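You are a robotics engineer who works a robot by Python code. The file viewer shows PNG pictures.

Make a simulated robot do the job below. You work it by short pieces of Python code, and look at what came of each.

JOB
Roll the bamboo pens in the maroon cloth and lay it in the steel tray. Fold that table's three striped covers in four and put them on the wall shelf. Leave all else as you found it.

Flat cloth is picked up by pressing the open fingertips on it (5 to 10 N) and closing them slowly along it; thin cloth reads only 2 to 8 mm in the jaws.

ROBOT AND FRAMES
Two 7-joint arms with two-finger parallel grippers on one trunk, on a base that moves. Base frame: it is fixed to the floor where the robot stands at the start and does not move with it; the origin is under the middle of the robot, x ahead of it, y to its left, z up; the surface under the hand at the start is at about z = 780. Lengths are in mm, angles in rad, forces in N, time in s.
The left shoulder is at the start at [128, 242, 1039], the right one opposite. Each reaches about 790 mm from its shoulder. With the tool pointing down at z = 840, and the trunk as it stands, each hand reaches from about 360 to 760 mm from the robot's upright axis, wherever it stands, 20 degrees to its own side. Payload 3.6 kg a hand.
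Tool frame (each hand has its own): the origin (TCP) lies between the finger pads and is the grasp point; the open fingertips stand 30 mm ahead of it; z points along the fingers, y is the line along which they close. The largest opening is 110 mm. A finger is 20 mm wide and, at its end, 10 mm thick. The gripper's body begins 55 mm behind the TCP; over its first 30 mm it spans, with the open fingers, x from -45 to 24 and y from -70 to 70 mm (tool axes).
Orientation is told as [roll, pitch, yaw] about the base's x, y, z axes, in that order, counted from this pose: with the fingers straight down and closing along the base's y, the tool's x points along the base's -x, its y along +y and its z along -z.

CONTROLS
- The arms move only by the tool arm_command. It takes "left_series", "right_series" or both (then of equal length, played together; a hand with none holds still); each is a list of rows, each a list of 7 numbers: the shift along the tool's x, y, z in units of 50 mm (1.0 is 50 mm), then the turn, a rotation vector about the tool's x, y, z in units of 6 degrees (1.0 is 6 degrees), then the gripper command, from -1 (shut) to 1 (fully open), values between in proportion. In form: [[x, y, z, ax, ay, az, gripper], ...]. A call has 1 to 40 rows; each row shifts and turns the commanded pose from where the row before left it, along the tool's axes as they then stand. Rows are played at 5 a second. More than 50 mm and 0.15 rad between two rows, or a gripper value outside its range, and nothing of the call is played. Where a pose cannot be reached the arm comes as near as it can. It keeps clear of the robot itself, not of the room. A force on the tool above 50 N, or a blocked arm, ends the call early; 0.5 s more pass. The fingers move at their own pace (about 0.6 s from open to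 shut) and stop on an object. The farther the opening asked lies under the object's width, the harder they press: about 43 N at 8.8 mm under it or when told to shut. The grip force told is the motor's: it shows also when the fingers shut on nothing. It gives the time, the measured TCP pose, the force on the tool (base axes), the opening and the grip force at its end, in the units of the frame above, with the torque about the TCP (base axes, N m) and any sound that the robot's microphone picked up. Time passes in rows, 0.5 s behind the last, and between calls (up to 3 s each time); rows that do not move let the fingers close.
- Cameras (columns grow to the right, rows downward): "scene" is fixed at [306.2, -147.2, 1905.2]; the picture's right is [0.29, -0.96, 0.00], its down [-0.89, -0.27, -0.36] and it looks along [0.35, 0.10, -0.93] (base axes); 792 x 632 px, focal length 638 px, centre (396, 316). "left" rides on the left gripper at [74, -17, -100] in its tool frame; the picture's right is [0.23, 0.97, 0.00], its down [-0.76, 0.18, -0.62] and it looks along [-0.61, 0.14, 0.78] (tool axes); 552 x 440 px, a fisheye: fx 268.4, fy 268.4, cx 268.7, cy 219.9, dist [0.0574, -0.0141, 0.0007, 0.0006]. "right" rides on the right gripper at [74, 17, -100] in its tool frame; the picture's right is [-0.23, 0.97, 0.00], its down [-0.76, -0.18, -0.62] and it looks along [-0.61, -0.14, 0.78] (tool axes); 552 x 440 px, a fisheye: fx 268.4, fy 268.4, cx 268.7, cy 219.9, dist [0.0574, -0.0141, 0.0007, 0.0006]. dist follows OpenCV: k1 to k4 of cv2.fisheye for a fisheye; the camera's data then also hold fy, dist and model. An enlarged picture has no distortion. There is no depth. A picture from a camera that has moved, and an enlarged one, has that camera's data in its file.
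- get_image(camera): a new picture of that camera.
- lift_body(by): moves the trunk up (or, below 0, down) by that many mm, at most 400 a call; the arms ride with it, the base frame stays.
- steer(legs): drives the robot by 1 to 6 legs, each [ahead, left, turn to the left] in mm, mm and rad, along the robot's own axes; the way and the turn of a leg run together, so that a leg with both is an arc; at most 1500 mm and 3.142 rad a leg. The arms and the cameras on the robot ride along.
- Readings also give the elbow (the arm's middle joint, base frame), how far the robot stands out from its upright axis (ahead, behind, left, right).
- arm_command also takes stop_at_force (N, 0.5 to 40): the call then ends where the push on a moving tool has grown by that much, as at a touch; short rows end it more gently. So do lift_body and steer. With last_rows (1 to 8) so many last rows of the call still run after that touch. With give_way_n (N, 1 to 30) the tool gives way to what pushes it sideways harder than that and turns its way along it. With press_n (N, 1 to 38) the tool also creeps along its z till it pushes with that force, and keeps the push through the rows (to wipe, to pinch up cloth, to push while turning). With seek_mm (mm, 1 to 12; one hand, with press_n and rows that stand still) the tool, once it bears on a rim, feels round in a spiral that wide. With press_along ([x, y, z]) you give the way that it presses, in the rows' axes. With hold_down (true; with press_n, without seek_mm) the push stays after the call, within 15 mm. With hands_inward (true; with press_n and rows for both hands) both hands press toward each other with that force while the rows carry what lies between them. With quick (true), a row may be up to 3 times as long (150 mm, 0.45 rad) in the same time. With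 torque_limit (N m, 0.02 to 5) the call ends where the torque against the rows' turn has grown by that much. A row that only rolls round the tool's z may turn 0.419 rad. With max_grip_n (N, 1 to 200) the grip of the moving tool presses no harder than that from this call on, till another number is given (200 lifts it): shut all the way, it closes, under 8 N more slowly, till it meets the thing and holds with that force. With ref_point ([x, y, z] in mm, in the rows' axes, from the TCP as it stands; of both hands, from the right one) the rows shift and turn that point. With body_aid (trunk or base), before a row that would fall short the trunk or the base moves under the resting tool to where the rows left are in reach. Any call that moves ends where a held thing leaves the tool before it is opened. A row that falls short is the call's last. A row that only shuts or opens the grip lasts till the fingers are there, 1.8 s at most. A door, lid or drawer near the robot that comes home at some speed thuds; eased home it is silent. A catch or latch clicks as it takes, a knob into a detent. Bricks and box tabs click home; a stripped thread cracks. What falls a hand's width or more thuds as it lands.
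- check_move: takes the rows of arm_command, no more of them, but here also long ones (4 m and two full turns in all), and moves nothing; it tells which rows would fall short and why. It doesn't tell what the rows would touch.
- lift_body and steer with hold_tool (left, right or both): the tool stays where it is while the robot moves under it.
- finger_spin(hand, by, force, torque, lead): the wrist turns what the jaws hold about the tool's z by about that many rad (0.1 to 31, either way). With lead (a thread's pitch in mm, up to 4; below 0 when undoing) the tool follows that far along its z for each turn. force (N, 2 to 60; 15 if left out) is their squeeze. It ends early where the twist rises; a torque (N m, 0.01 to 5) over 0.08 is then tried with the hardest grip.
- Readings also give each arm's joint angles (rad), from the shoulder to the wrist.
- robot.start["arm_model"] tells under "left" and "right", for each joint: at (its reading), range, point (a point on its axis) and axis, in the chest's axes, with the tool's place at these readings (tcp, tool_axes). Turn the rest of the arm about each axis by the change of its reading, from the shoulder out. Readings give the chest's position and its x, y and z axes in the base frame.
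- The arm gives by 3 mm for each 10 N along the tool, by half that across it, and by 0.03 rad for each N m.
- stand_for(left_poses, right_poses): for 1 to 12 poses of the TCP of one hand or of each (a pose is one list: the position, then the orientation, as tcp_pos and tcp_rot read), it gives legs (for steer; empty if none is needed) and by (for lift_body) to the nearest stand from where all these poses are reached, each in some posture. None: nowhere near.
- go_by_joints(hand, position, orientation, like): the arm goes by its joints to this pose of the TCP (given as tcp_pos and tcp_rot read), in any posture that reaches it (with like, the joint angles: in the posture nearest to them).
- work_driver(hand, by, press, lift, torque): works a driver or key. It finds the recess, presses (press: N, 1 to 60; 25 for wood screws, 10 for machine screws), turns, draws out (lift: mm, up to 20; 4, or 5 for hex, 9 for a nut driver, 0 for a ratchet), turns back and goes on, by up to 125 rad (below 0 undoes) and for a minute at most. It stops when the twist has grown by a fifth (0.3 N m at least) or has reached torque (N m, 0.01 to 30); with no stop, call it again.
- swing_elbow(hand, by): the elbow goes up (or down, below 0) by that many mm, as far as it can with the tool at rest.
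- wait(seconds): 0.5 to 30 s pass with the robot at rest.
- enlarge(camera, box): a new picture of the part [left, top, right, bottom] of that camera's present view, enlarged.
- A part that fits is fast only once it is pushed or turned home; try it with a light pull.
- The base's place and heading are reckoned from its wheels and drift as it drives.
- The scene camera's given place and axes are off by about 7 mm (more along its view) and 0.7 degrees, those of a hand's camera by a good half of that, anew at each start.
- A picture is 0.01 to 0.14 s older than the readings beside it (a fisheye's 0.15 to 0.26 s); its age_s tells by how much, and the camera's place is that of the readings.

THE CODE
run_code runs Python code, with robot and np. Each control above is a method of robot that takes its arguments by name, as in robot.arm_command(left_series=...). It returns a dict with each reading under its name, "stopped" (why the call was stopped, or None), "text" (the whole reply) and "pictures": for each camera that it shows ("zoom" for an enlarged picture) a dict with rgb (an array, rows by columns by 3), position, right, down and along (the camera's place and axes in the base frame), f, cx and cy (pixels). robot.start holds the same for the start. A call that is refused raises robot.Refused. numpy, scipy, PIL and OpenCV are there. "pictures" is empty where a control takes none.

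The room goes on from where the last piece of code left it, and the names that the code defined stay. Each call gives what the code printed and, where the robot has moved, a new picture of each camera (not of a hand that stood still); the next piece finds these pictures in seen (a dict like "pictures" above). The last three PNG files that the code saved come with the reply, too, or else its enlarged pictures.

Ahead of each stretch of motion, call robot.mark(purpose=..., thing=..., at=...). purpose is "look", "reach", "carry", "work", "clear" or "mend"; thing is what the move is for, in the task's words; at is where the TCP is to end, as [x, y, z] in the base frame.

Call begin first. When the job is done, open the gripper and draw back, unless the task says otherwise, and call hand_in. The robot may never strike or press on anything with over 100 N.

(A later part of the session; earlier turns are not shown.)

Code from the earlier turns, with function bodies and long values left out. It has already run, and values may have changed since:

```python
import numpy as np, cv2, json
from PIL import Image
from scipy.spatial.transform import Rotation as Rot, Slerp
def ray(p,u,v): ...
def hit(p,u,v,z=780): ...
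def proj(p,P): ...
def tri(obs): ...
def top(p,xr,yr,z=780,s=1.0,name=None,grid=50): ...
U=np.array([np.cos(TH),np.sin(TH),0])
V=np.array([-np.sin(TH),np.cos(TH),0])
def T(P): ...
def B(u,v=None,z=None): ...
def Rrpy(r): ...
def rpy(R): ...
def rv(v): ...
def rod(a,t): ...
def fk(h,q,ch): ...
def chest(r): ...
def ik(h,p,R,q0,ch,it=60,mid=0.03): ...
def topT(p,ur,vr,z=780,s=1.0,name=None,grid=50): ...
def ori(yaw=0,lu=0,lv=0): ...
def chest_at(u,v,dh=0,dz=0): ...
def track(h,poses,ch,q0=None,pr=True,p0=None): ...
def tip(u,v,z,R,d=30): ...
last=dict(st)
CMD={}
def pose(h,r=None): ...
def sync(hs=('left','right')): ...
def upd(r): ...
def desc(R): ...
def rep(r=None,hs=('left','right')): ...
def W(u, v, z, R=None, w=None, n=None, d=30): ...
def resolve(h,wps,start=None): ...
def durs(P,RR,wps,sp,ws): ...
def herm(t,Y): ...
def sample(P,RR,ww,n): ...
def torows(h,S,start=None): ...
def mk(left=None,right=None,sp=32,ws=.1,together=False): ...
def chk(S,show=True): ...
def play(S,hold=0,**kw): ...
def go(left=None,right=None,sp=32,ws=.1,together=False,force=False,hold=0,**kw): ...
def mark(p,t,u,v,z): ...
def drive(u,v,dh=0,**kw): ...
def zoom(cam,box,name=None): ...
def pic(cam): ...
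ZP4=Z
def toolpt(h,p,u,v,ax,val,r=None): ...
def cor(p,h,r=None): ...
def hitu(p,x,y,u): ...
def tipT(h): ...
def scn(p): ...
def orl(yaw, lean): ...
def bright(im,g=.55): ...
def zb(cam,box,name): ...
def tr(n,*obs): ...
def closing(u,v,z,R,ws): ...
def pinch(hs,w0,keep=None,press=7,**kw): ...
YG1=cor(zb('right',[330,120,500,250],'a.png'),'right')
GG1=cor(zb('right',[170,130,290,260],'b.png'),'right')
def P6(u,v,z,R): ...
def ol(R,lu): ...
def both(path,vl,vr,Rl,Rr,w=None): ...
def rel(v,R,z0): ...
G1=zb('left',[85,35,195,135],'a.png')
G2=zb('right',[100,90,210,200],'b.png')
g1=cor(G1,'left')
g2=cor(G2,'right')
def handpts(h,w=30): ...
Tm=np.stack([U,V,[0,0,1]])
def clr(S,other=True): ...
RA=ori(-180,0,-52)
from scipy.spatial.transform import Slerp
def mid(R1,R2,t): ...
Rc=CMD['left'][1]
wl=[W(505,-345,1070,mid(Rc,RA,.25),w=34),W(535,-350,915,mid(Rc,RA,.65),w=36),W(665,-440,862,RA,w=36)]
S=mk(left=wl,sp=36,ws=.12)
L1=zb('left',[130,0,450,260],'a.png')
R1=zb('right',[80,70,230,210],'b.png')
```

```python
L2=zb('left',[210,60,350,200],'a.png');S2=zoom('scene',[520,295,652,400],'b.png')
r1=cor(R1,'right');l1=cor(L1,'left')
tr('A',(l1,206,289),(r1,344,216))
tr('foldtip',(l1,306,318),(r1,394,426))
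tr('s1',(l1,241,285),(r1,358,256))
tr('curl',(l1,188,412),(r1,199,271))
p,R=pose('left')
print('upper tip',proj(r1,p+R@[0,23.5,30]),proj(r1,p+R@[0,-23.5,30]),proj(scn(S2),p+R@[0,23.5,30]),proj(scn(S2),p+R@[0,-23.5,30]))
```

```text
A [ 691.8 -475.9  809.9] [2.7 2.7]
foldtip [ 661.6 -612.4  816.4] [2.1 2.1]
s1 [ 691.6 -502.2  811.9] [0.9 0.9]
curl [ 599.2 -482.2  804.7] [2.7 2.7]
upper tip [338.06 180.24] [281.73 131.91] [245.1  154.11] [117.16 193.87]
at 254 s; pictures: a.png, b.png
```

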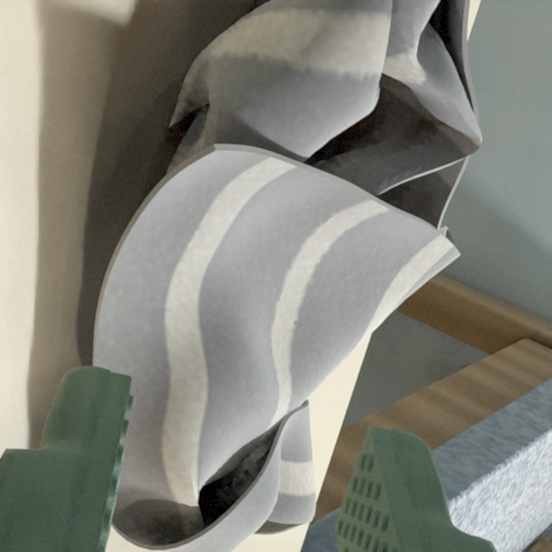

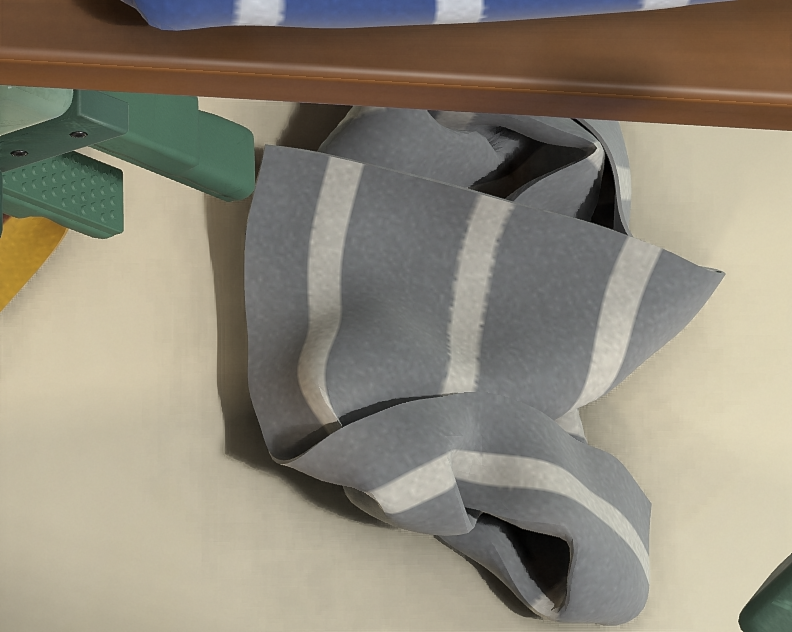

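```python
l2=cor(L2,'left');s2=scn(S2)
tr('A',(l2,216,145),(s2,265,145))
tr('s1',(l2,283,163),(s2,345,160))
tr('s2',(l2,378,204),(s2,495,199))
def hitv(p,x,y,v):
    d=ray(p,x,y);o=np.array(p['position']);return T(o+d*(v-o@V)/(d@V))
for xy in [(216,145),(170,172),(135,215),(108,275),(95,345)]: print(hitv(l2,*xy,-473).round())
print([T(hit(s2,*xy,z=812)).round() for xy in [(265,145),(250,210),(245,280),(248,370),(275,460)]])
print(T(p+R@[0,23.5,30]),T(p+R@[0,-23.5,30]))
```

```text
A [ 694.9 -479.5  813.2] [1.7 1.7]
s1 [ 691.2 -503.4  813.9] [1.7 1.7]
s2 [ 680.8 -547.7  816.5] [2.1 2.1]
[ 698. -473.  819.]
[ 690. -473.  810.]
[ 680. -473.  803.]
[ 666. -473.  799.]
[ 650. -473.  798.]
[array([ 694., -479.,  812.]), array([ 672., -474.,  812.]), array([ 650., -471.,  812.]), array([ 621., -471.,  812.]), array([ 594., -479.,  812.])]
[ 663.56 -455.68  879.48] [ 663.24 -426.87  842.35]
at 254 s; pictures: none, as the robot has not moved
```

```python
RA=ori(-180,0,-48)
wl=[W(678,-466,812,RA,w=36,n=3),W(680,-485,807.5,RA,w=36,n=2),W(680,-505,807.5,RA,w=36,n=2)]
S=mk(left=wl);clr(S)
if chk(S): play(S)
L3=zb('left',[170,40,390,260],'a.png');S3=zoom('scene',[520,295,652,400],'b.png')
```

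```text
clear {'left shelf': (62, 0), 'left z': (787, 6), 'left wall': (54, 5), 'hands': (268, 0)}
check 7 rows: every row is in reach
t 255.8 stopped None base [102.4, -312.9, 0.23] chest [ 138. -326. 1044.]
  left tcp [ 677.4 -484.2  826.6] tip [ 677.2 -506.5  806.6] ori [-180.    -0.5  -48.1] dcmd [-2.6 -1.5 -1. ] w 37.0 gf 0.1 F [-0.2 -0.1  0.5] elb [ 437. -183.  943.] q [ 1.48 -0.26 -0.77  0.62  1.72 -1.43 -2.18]
at 256 s; pictures: scene, left, a.png, b.png
```

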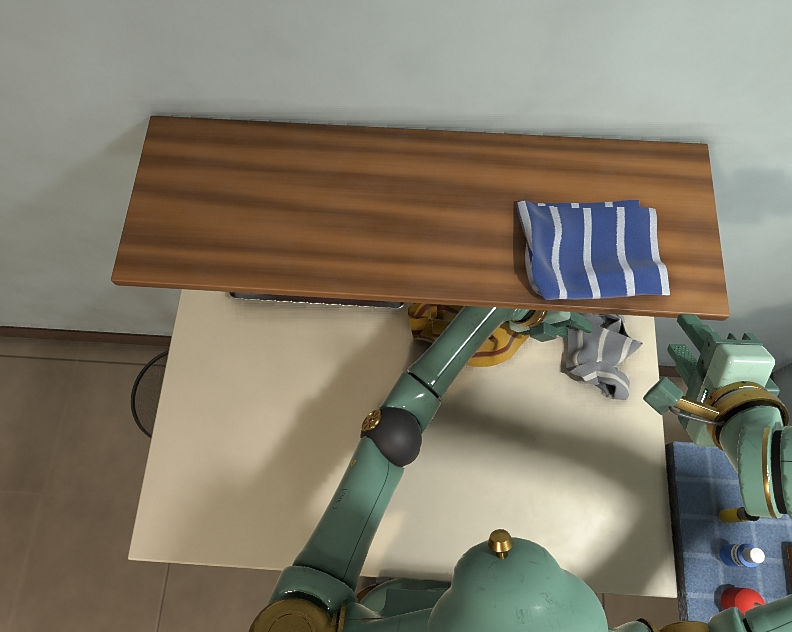

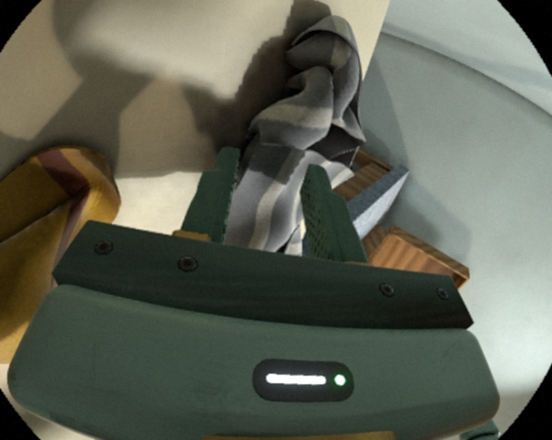

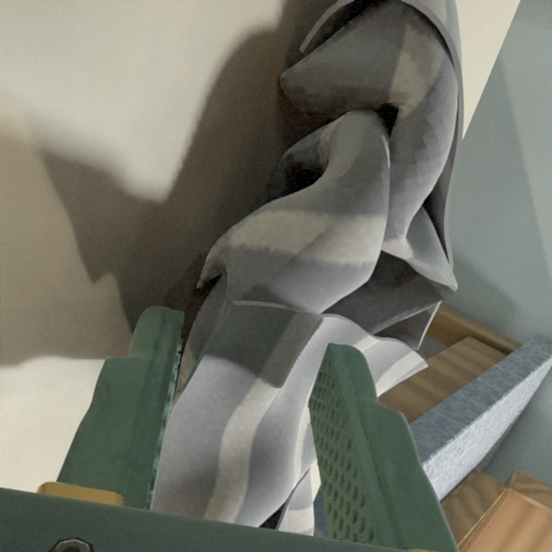

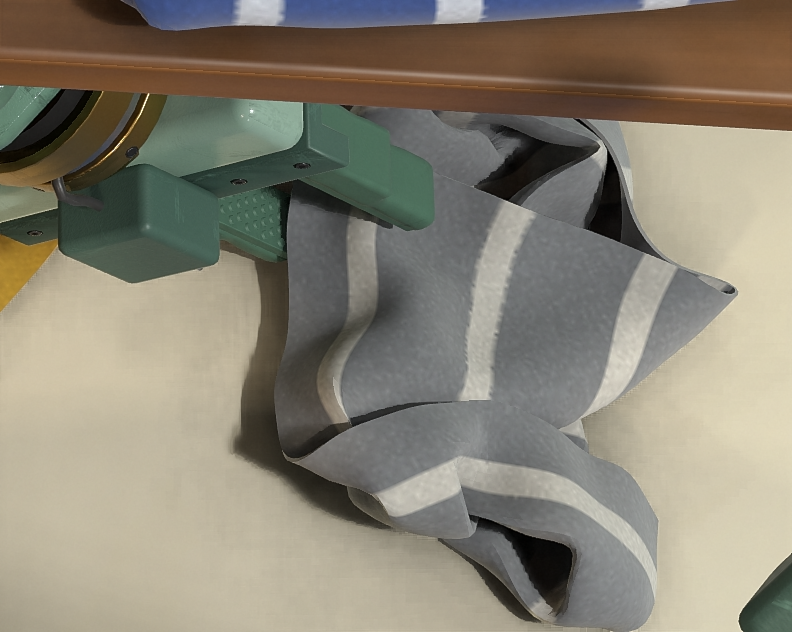

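```python
go(left=[W(681,-507,808.5,RA,w=26,n=1),W(681,-508,809.5,RA,w=16,n=1),W(681,-508,810,RA,w=0,n=1),W(681,-508,811,RA,w=0,n=2)])
L3=zb('left',[170,40,390,260],'a.png');S3=zoom('scene',[520,295,652,400],'b.png')
```

```text
t 257.9 stopped None base [102.4, -312.9, 0.23] chest [ 138. -326. 1044.]
  left tcp [ 678.5 -487.1  830.3] tip [ 678.3 -509.5  810.3] ori [-179.8   -0.5  -48.1] dcmd [-2.5 -1.4 -0.8] w 3.1 gf 42.7 F [-0.4  0.3  0.6] elb [ 438. -186.  948.] q [ 1.5  -0.27 -0.76  0.59  1.72 -1.43 -2.18]
at 258 s; pictures: scene, left, a.png, b.png
```

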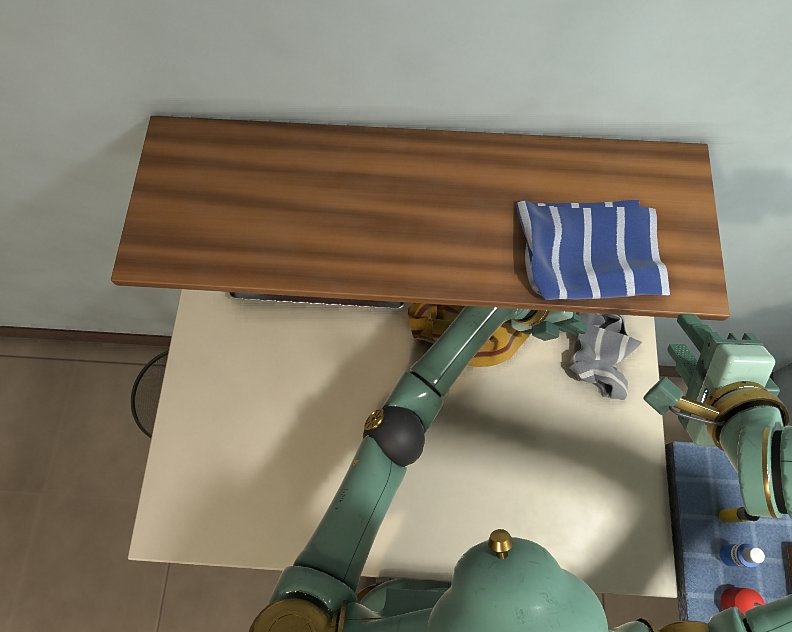

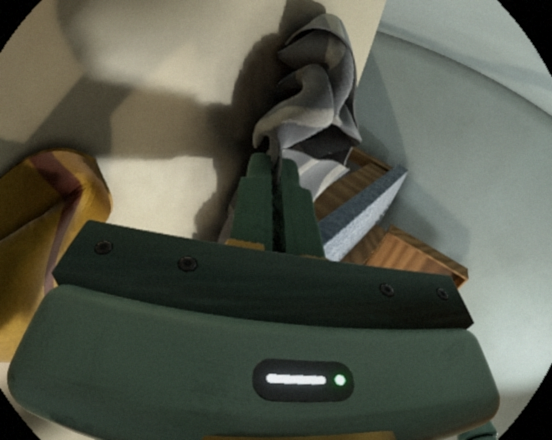

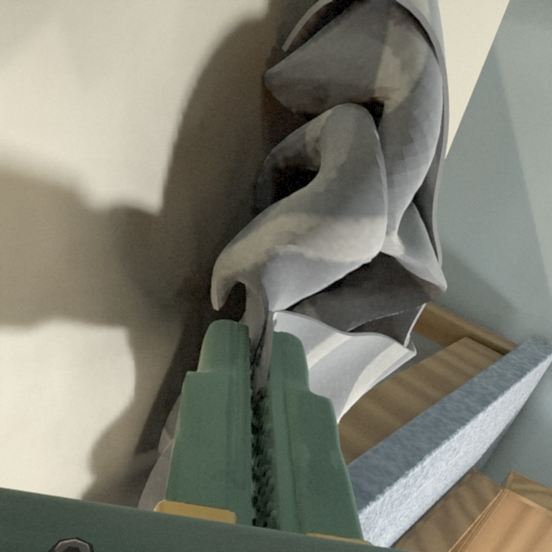

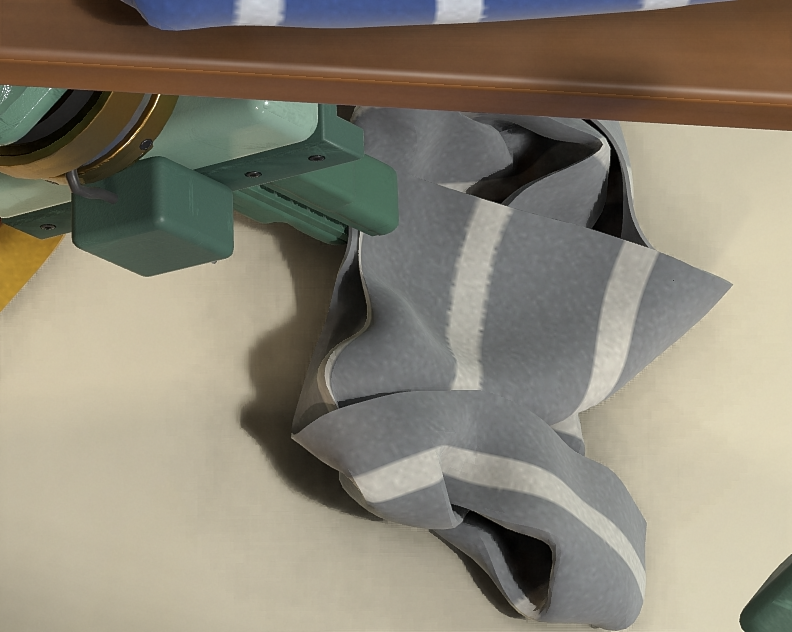

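```python
mark('work','grey striped cover',560,-470,960)
RB=ori(-90,35,-15)
wl=[W(665,-505,850,RA,n=2),W(560,-480,930,mid(RA,RB,.4))]
S=mk(left=wl);clr(S)
if chk(S): play(S)
L3=zb('left',[130,0,430,300],'a.png');S3=zoom('scene',[480,295,690,460],'b.png');R3=zb('right',[20,20,240,240],'c.png')
```

```text
clear {'left shelf': (5, 5), 'left z': (819, 0), 'left wall': (58, 0), 'hands': (130, 8)}
check 9 rows: every row is in reach
t 260.1 stopped None base [102.4, -312.9, 0.23] chest [ 138. -326. 1044.]
  left tcp [ 548.8 -461.3  951.3] tip [ 558.2 -480.8  930.6] ori [-143.3   20.1  -41.7] dcmd [-1.7 -0.8  0.6] w 3.1 gf 43.0 F [ 0.1  0.1 -0.1] elb [449. -94. 930.] q [ 1.48  0.04 -1.    1.79  1.45 -1.68 -0.53]
at 261 s; pictures: scene, left, a.png, b.png, c.png
```

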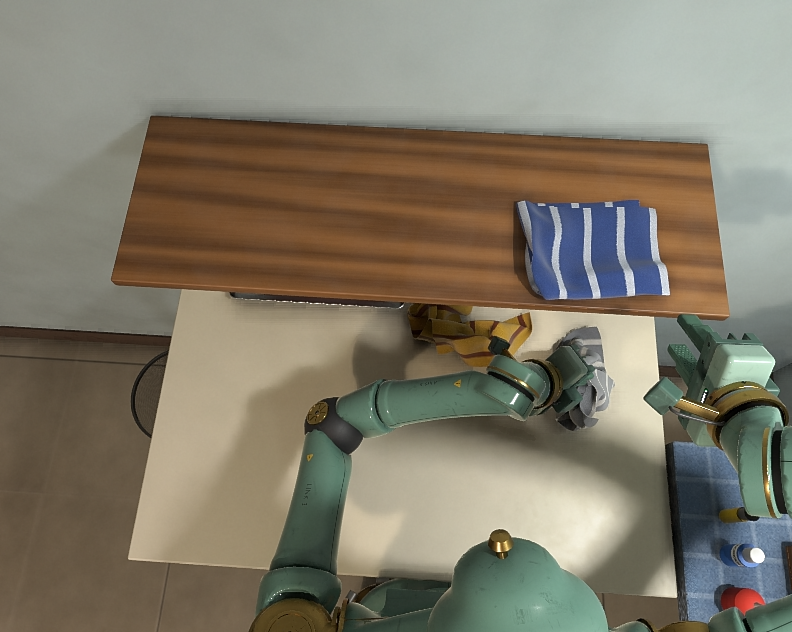

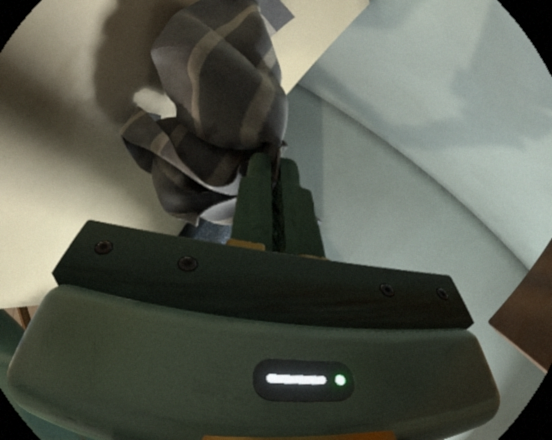

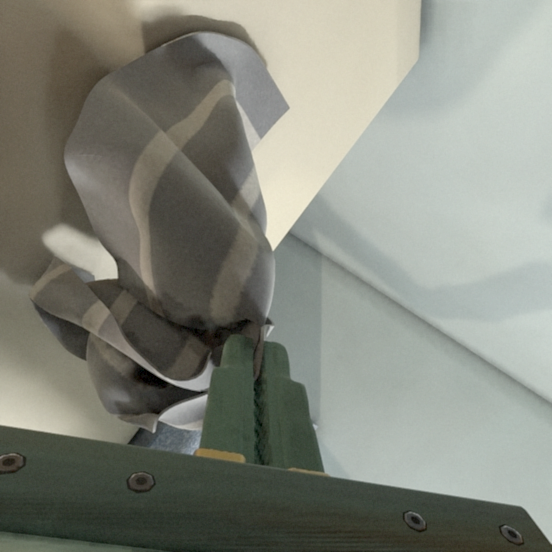

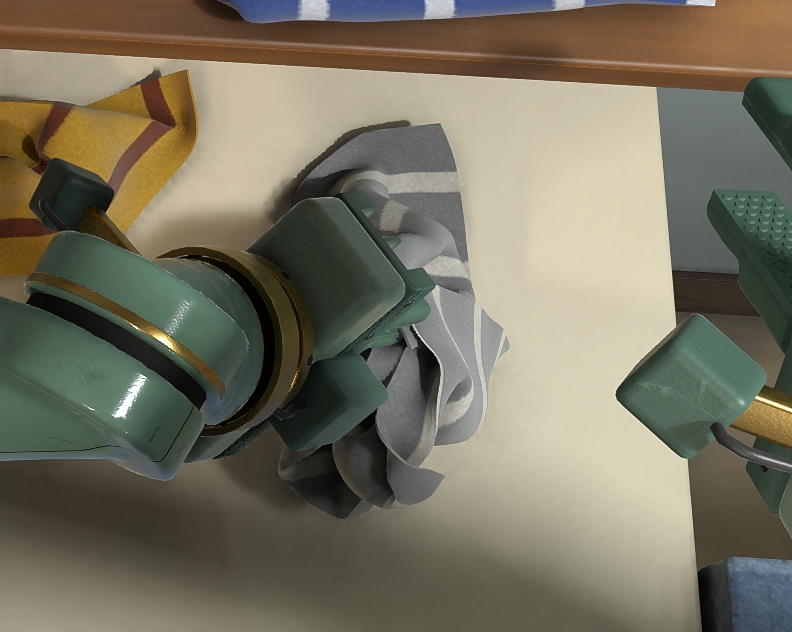

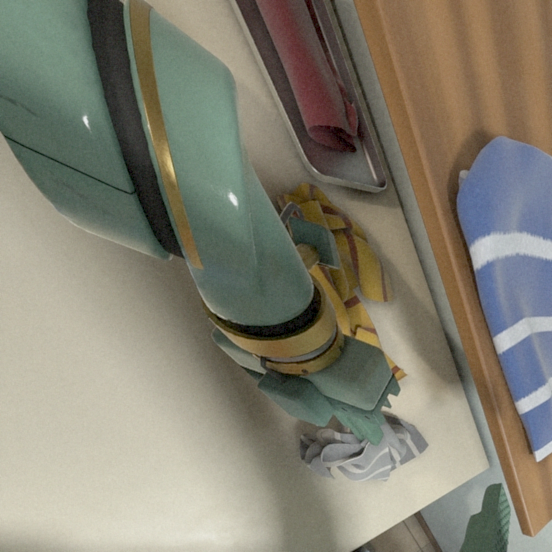

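```python
mark('work','grey striped cover',430,-325,951)
drive(-90,-195)
L3=zb('left',[100,0,400,300],'a.png');S3=zoom('scene',[400,295,690,520],'b.png');R3=zb('right',[20,20,240,240],'c.png')
```

```text
t 262.7 stopped None base [-47.2, -211.4, 0.231] chest [  17. -198. 1044.]
  left tcp [ 427.4 -334.1  951.9] tip [ 436.7 -353.7  931.2] ori [-143.6   19.9  -41.8] dcmd [0. 0. 0.] w 3.1 gf 43.1 F [-0.3 -0.   0.1] elb [330.  33. 930.] q [ 1.48  0.04 -1.    1.79  1.45 -1.68 -0.54]
  right tcp [ 390.9 -385.9 1224.1] tip [ 414.4 -383.9 1205.6] ori [-88.4  51.6   4.5] dcmd [0. 0. 0.] w 29.6 gf 0.0 F [-0.6  0.   0. ] elb [ 187. -652. 1211.] q [ 2.71  0.84 -1.4   2.02 -2.2   2.01 -1.05]
at 264 s; pictures: scene, right, left, a.png, b.png, c.png
```

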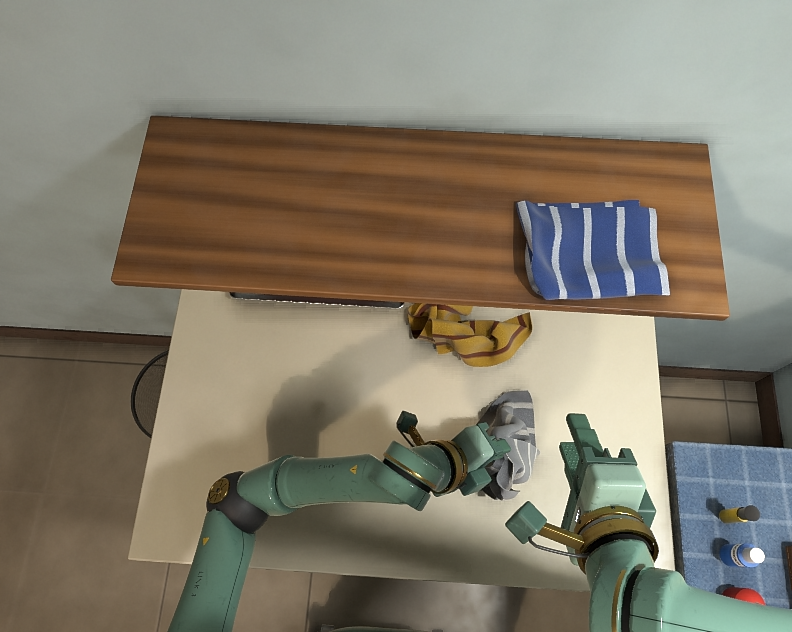

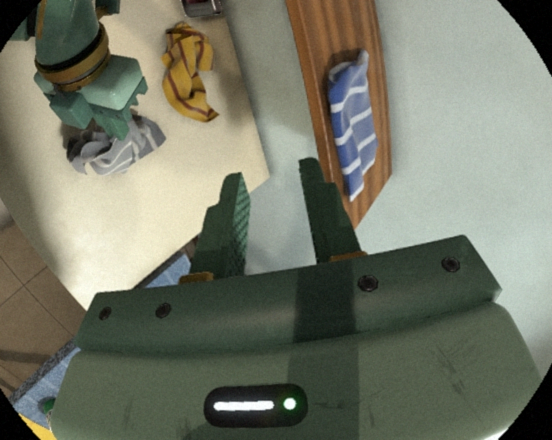

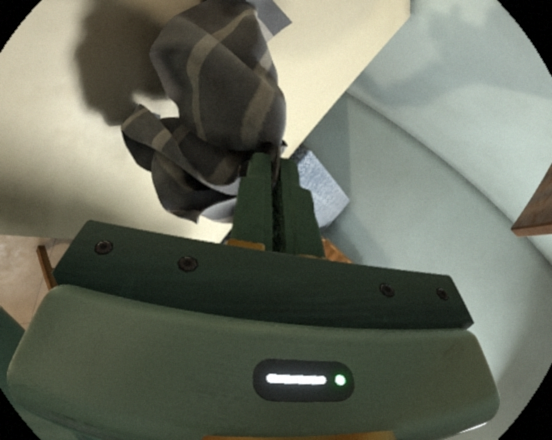

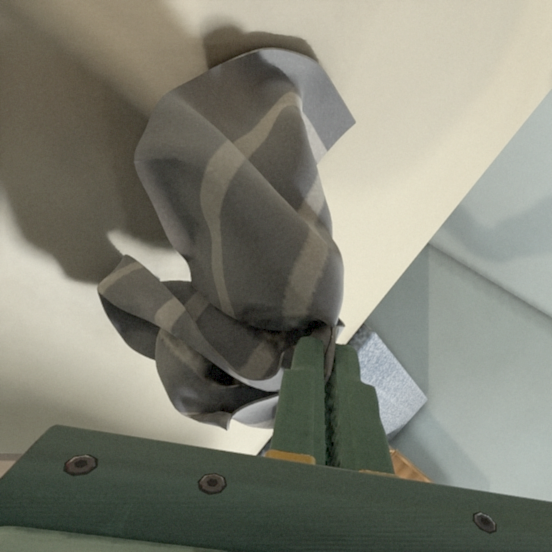

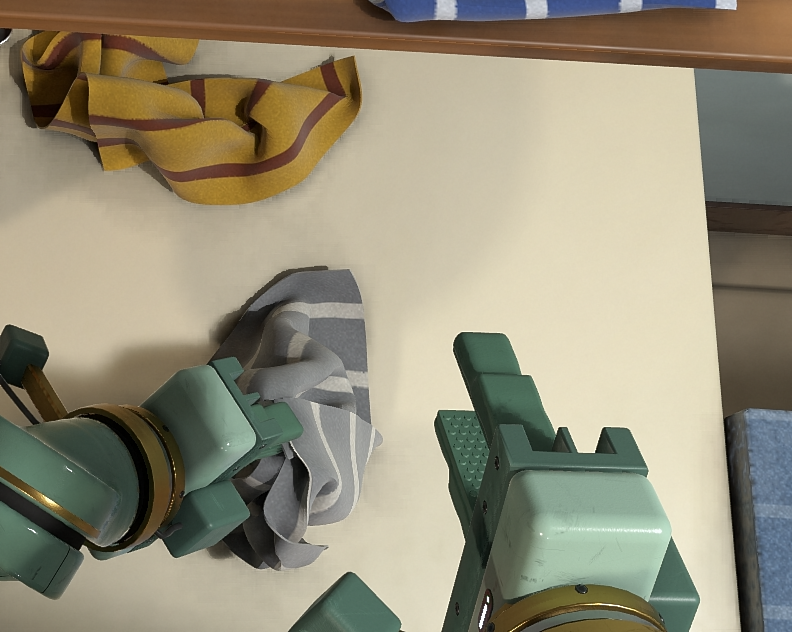

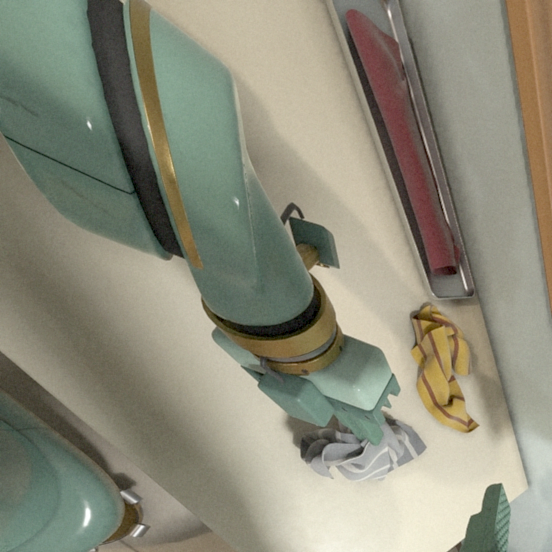

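```python
RB=ori(-90,15,-25);RC=ori(-90,0,65)
Rr=CMD['right'][1]
wl=[W(435,-270,1020,mid(CMD['left'][1],RB,.5)),W(430,-170,1140,RB)]
wr=[W(420,-440,1110,mid(Rr,RC,.4),w=36),W(420,-330,940,RC,w=36)]
S=mk(left=wl,right=wr,together=True,sp=30);clr(S);chk(S)
for h in S: track(h,[(s[0],s[1]) for s in S[h][3::4]+[S[h][-1]]],chest(last),last[h+'_joint angles'])
```

```text
clear {'left shelf': (107, 9), 'left z': (926, 0), 'left wall': (351, 0), 'right shelf': (120, 15), 'right z': (931, 16), 'right wall': (356, 16), 'hands': (122, 1)}
check 17 rows: every row is in reach
left [ 427. -296.  995.] q [ 1.62  0.11 -0.97  1.83  1.67 -1.83 -0.2 ] err 0 0.00 w0 elb [342.  55. 973.] wr [ 365. -183. 1135.]
left [ 425. -243. 1057.] q [ 1.84  0.23 -0.96  1.81  2.   -1.96  0.17] err 0 0.00 w0 elb [ 345.   92. 1044.] wr [ 366. -145. 1209.]
left [ 424. -193. 1121.] q [ 2.07  0.34 -0.99  1.7   2.31 -2.04  0.38] err 0 0.00 w0 elb [ 330.  124. 1111.] wr [ 370. -106. 1281.]
left [ 423. -159. 1164.] q [ 2.22  0.39 -1.04  1.58  2.51 -2.12  0.49] err 0 0.00 w0 elb [ 311.  140. 1152.] wr [ 375.  -80. 1330.]
left [ 422. -157. 1166.] q [ 2.23  0.39 -1.04  1.57  2.53 -2.13  0.49] err 0 0.00 w0 elb [ 310.  141. 1154.] wr [ 375.  -78. 1332.]
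right [ 399. -427. 1183.] q [ 2.53  1.05 -1.31  2.03 -1.99  1.85 -1.08] err 0 0.00 w0 elb [ 175. -695. 1154.] wr [ 272. -476. 1315.]
right [ 405. -451. 1114.] q [ 2.24  1.25 -1.24  2.01 -1.64  1.6  -1.16] err 0 0.00 w0 elb [ 151. -726. 1092.] wr [ 319. -552. 1251.]
right [ 412. -406. 1023.] q [ 1.91  1.25 -1.28  2.   -1.26  1.25 -1.21] err 0 0.00 w0 elb [ 161. -726. 1051.] wr [ 377. -554. 1137.]
right [ 420. -360.  956.] q [ 1.67  1.13 -1.31  1.92 -1.01  1.1  -1.38] err 0 0.00 w0 elb [ 192. -710. 1013.] wr [ 418. -531. 1039.]
right [ 420. -357.  953.] q [ 1.65  1.13 -1.31  1.91 -1.    1.1  -1.39] err 0 0.00 w0 elb [ 194. -709. 1010.] wr [ 420. -529. 1033.]
at 264 s; pictures: scene
```

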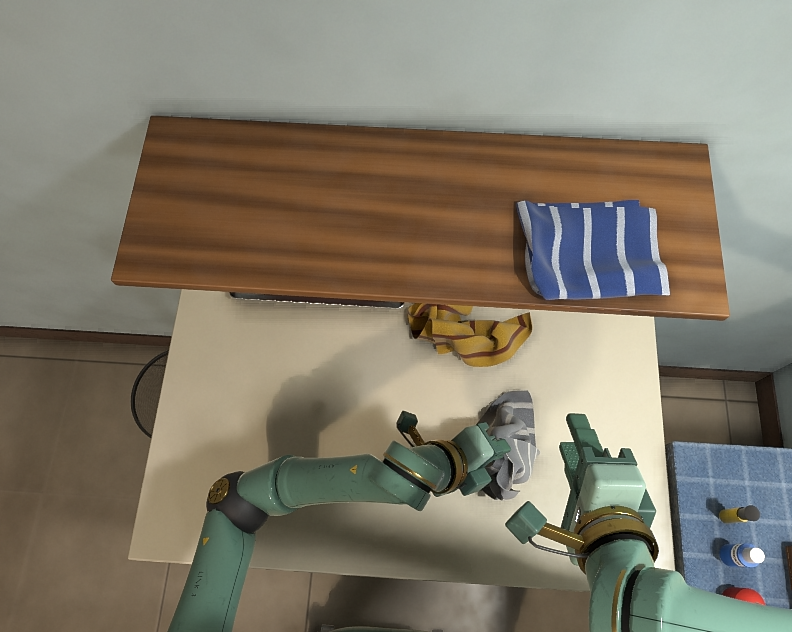

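```python
def run(S,lim=15,zmin=775,hl=15,**kw):
    c=clr(S)
    bad=[k for k,(v,i) in c.items() if (('shelf' in k or 'wall' in k) and v<lim) or (k=='hands' and v<hl) or (k.endswith(' z') and v<zmin)]
    if bad: raise RuntimeError('too close: %s'%bad)
    if not chk(S,False): chk(S);raise RuntimeError('not in reach')
    return play(S,**kw)
mark('work','grey striped cover',422,-127,1176)
wl=[W(435,-260,1025,mid(CMD['left'][1],RB,.5)),W(430,-140,1150,RB)]
wr=[W(420,-430,1110,mid(Rr,RC,.4),w=36),W(420,-300,955,RC,w=36)]
run(mk(left=wl,right=wr,together=True,sp=30),hold=2)
L3=zb('left',[100,0,400,300],'a.png');S3=zoom('scene',[270,330,540,560],'b.png');R3=zb('right',[60,0,500,340],'c.png')
```

```text
clear {'left shelf': (107, 8), 'left z': (926, 0), 'left wall': (351, 0), 'right shelf': (115, 16), 'right z': (946, 16), 'right wall': (356, 16), 'hands': (121, 2)}
t 267.8 stopped None base [-47.2, -211.3, 0.229] chest [  18. -198. 1043.]
  left tcp [ 422.6 -127.5 1176.4] tip [ 430.1 -140.1 1150.2] ori [-90.   15.  -25.1] dcmd [ 0.2 -0.1  0.2] w 3.1 gf 42.8 F [-0.1 -0.4  0.2] elb [ 298.  164. 1160.] q [ 2.27  0.47 -1.06  1.58  2.59 -2.13  0.45]
  right tcp [ 420.3 -326.7  967.5] tip [ 420.2 -299.5  954.8] ori [-90.1  -0.1  65. ] dcmd [ 0.3  0.5 -0.2] w 35.7 gf 0.1 F [-0.6  0.   0. ] elb [ 213. -697. 1006.] q [ 1.65  1.05 -1.24  1.94 -1.08  1.06 -1.24]
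at 268 s; pictures: scene, right, left, a.png, b.png, c.png
```

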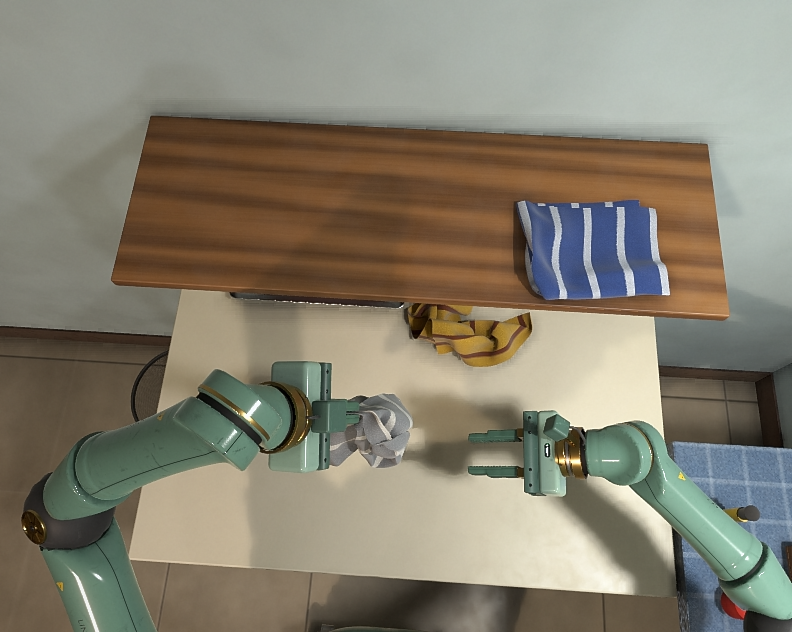

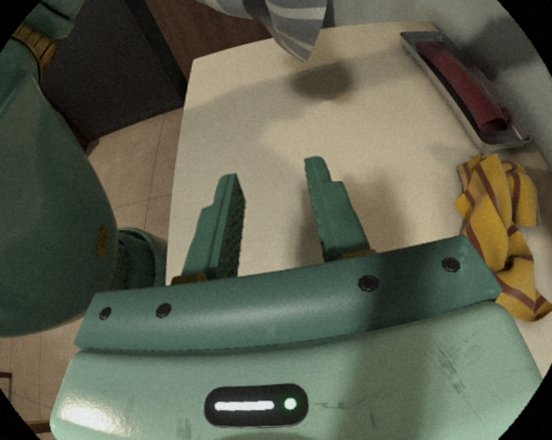

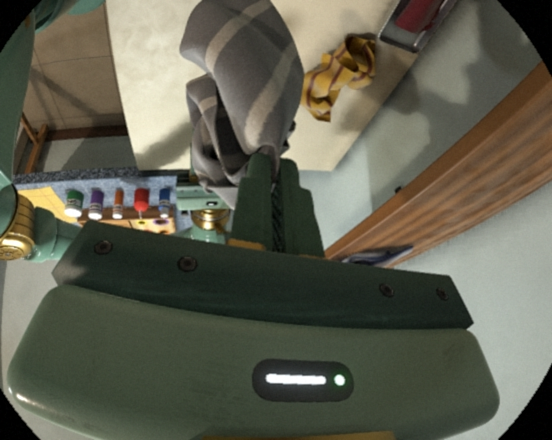

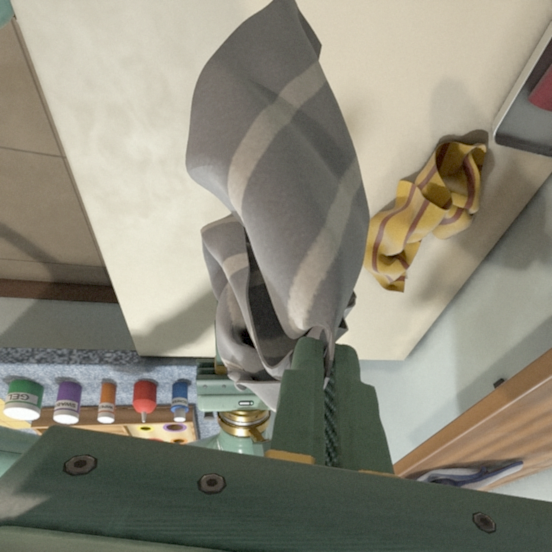

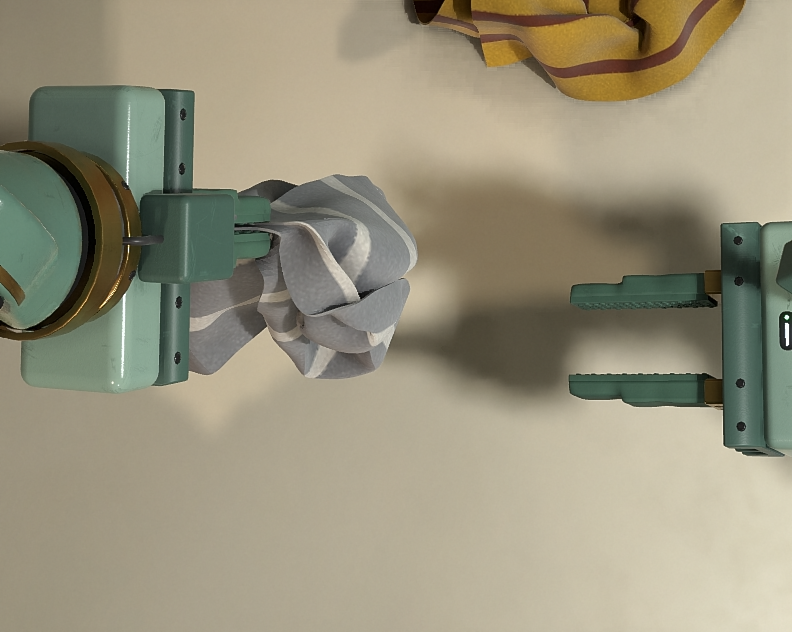

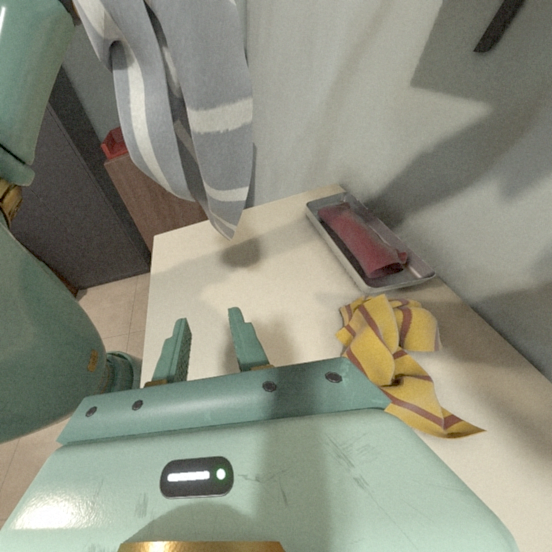

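```python
R3=zb('right',[170,0,390,90],'a.png');R4=zb('right',[260,0,350,80],'b.png');L3=zb('left',[170,0,330,80],'c.png')
```

```text
at 268 s; pictures: a.png, b.png, c.png
```

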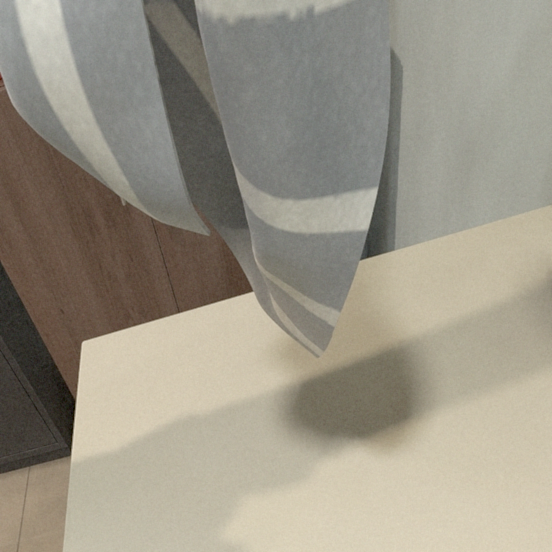

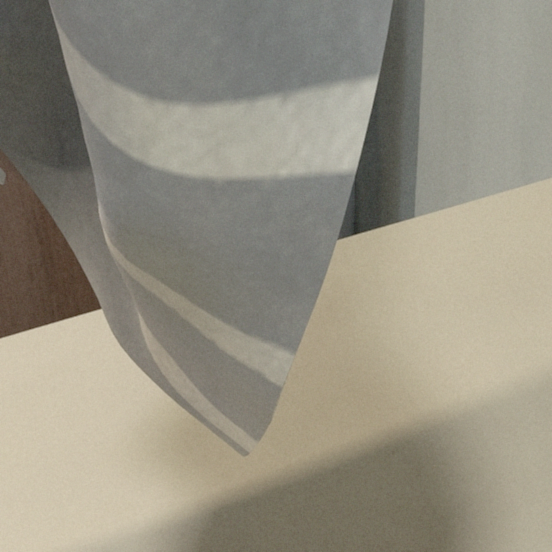

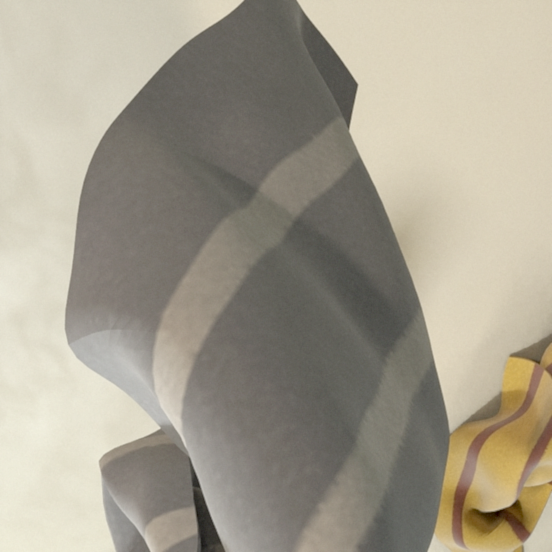

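```python
def epi(src,xy,dsts,ds,names):
    o=np.array(src['position']);outs=[]
    ims=[bright(d['rgb'],.7).copy() for d in dsts]
    for k,(x,y) in enumerate(xy):
        dr=ray(src,x,y);dr=dr/np.linalg.norm(dr);col=[(255,0,0),(0,200,0),(0,0,255),(255,0,255)][k%4]
        for t in ds:
            P=o+dr*t
            for d,im in zip(dsts,ims):
                q=proj(d,P);q=(int(q[0]),int(q[1]))
                cv2.circle(im,q,2,col,-1);cv2.putText(im,str(t),(q[0]+3,q[1]-3),0,.35,col,1)
        print(k,[(t,T(o+dr*t).round().tolist()) for t in ds[::2]])
    for im,n in zip(ims,names): Image.fromarray(im).save(n)
S3=zoom('scene',[320,370,440,480]);L4=zoom('left',[120,0,360,240])
epi(cor(R3,'right'),[(208,235),(320,357)],[scn(S3),cor(L4,'left')],list(range(200,340,20)),['a.png','b.png'])
R5=zb('right',[100,0,400,40],'c.png')
```

```text
0 [(200, [426.0, -197.0, 1006.0]), (240, [424.0, -160.0, 991.0]), (280, [423.0, -122.0, 977.0]), (320, [421.0, -85.0, 962.0])]
1 [(200, [454.0, -214.0, 972.0]), (240, [458.0, -181.0, 951.0]), (280, [462.0, -147.0, 930.0]), (320, [465.0, -113.0, 909.0])]
at 268 s; pictures: a.png, b.png, c.png
```

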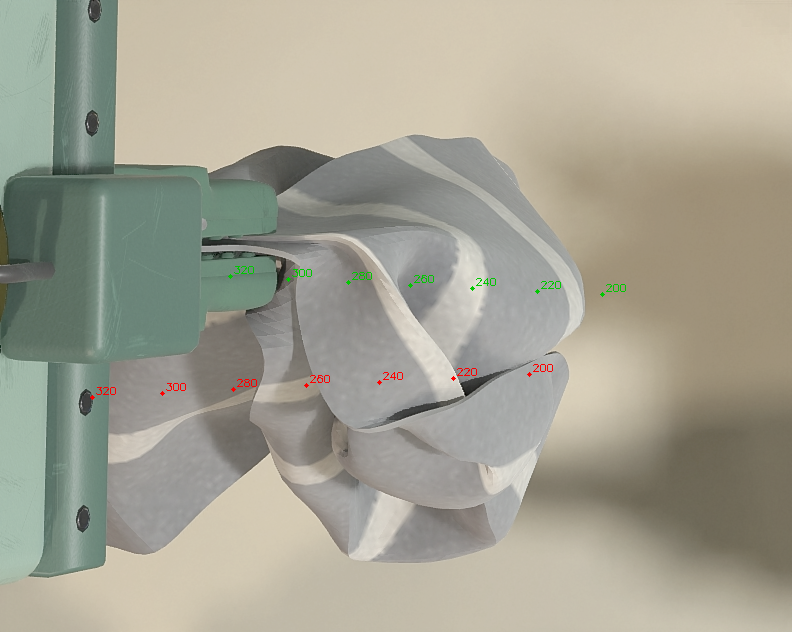

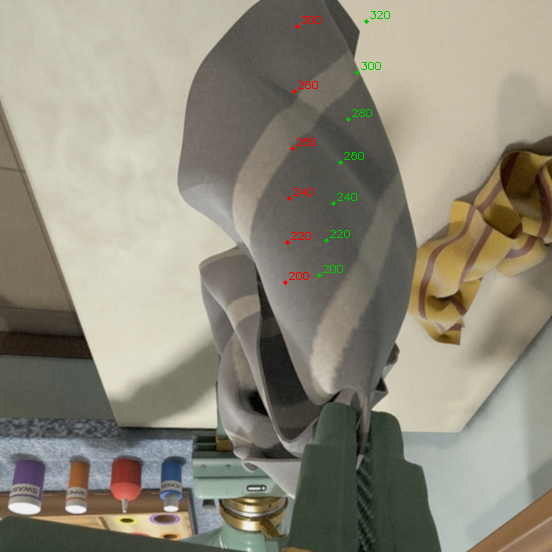

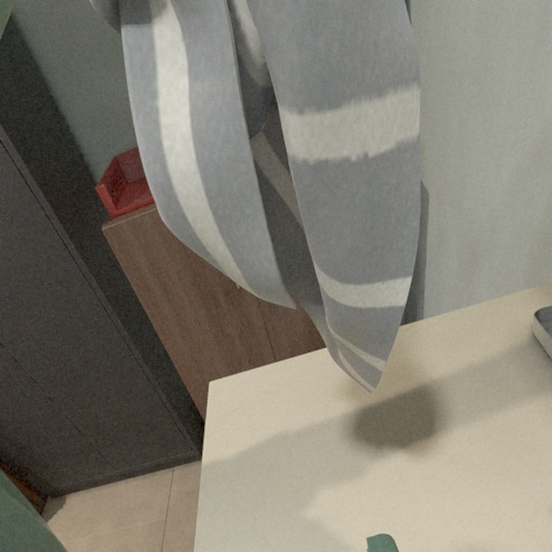

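```python
L5=zb('left',[230,0,330,60],'a.png');R4=zb('right',[275,20,335,70],'b.png');L6=zb('left',[140,0,400,20],'c.png')
```

```text
at 268 s; pictures: a.png, b.png, c.png
```

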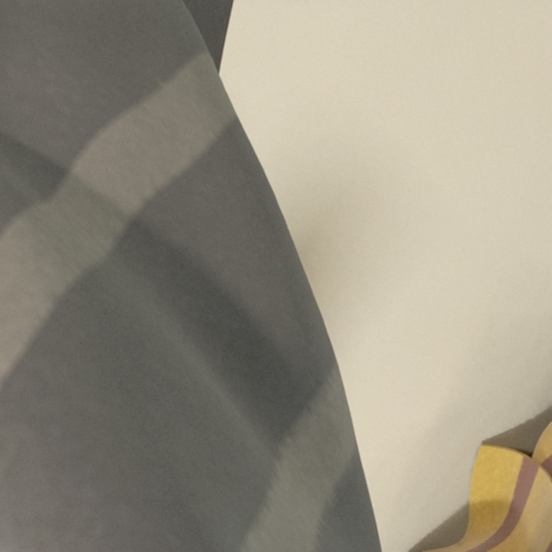

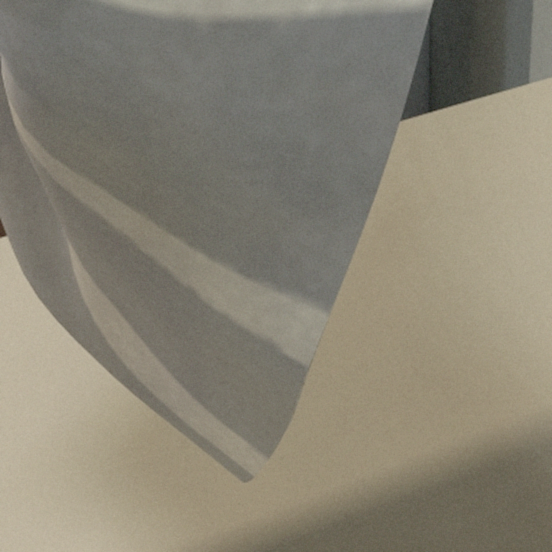

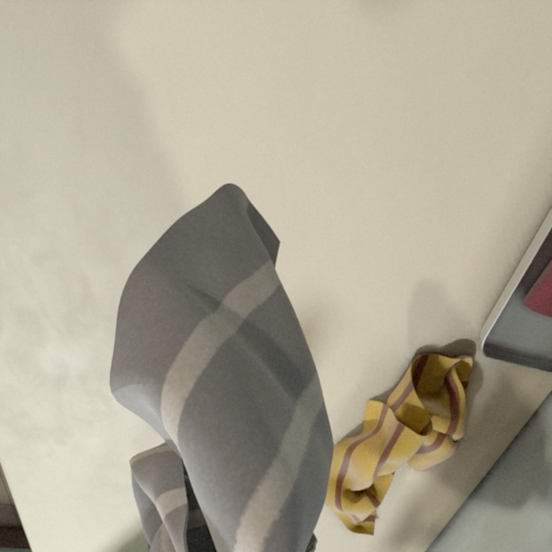

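```python
RB2=ori(-185,10,-22)
run(mk(left=[W(430,-140,1190,RB2)],ws=.11),hold=2)
L3=zb('left',[140,0,400,120],'a.png');S3=zoom('scene',[310,350,450,490],'b.png');R3=zb('right',[150,0,420,60],'c.png')
```

```text
clear {'left shelf': (134, 4), 'left z': (1144, 0), 'left wall': (322, 16), 'hands': (221, 0)}
t 272.1 stopped None base [-47.2, -211.3, 0.229] chest [  18. -198. 1044.]
  left tcp [ 424.9 -129.1 1217.3] tip [ 429.9 -140.3 1189.9] ori [175.    9.9 -22.1] dcmd [-0.1 -0.3 -0.1] w 3.1 gf 43.1 F [-0.1 -0.1  0.4] elb [ 301.  124. 1186.] q [ 2.34  0.34 -1.01  1.31  2.83 -2.46 -1.06]
at 273 s; pictures: scene, left, a.png, b.png, c.png
```

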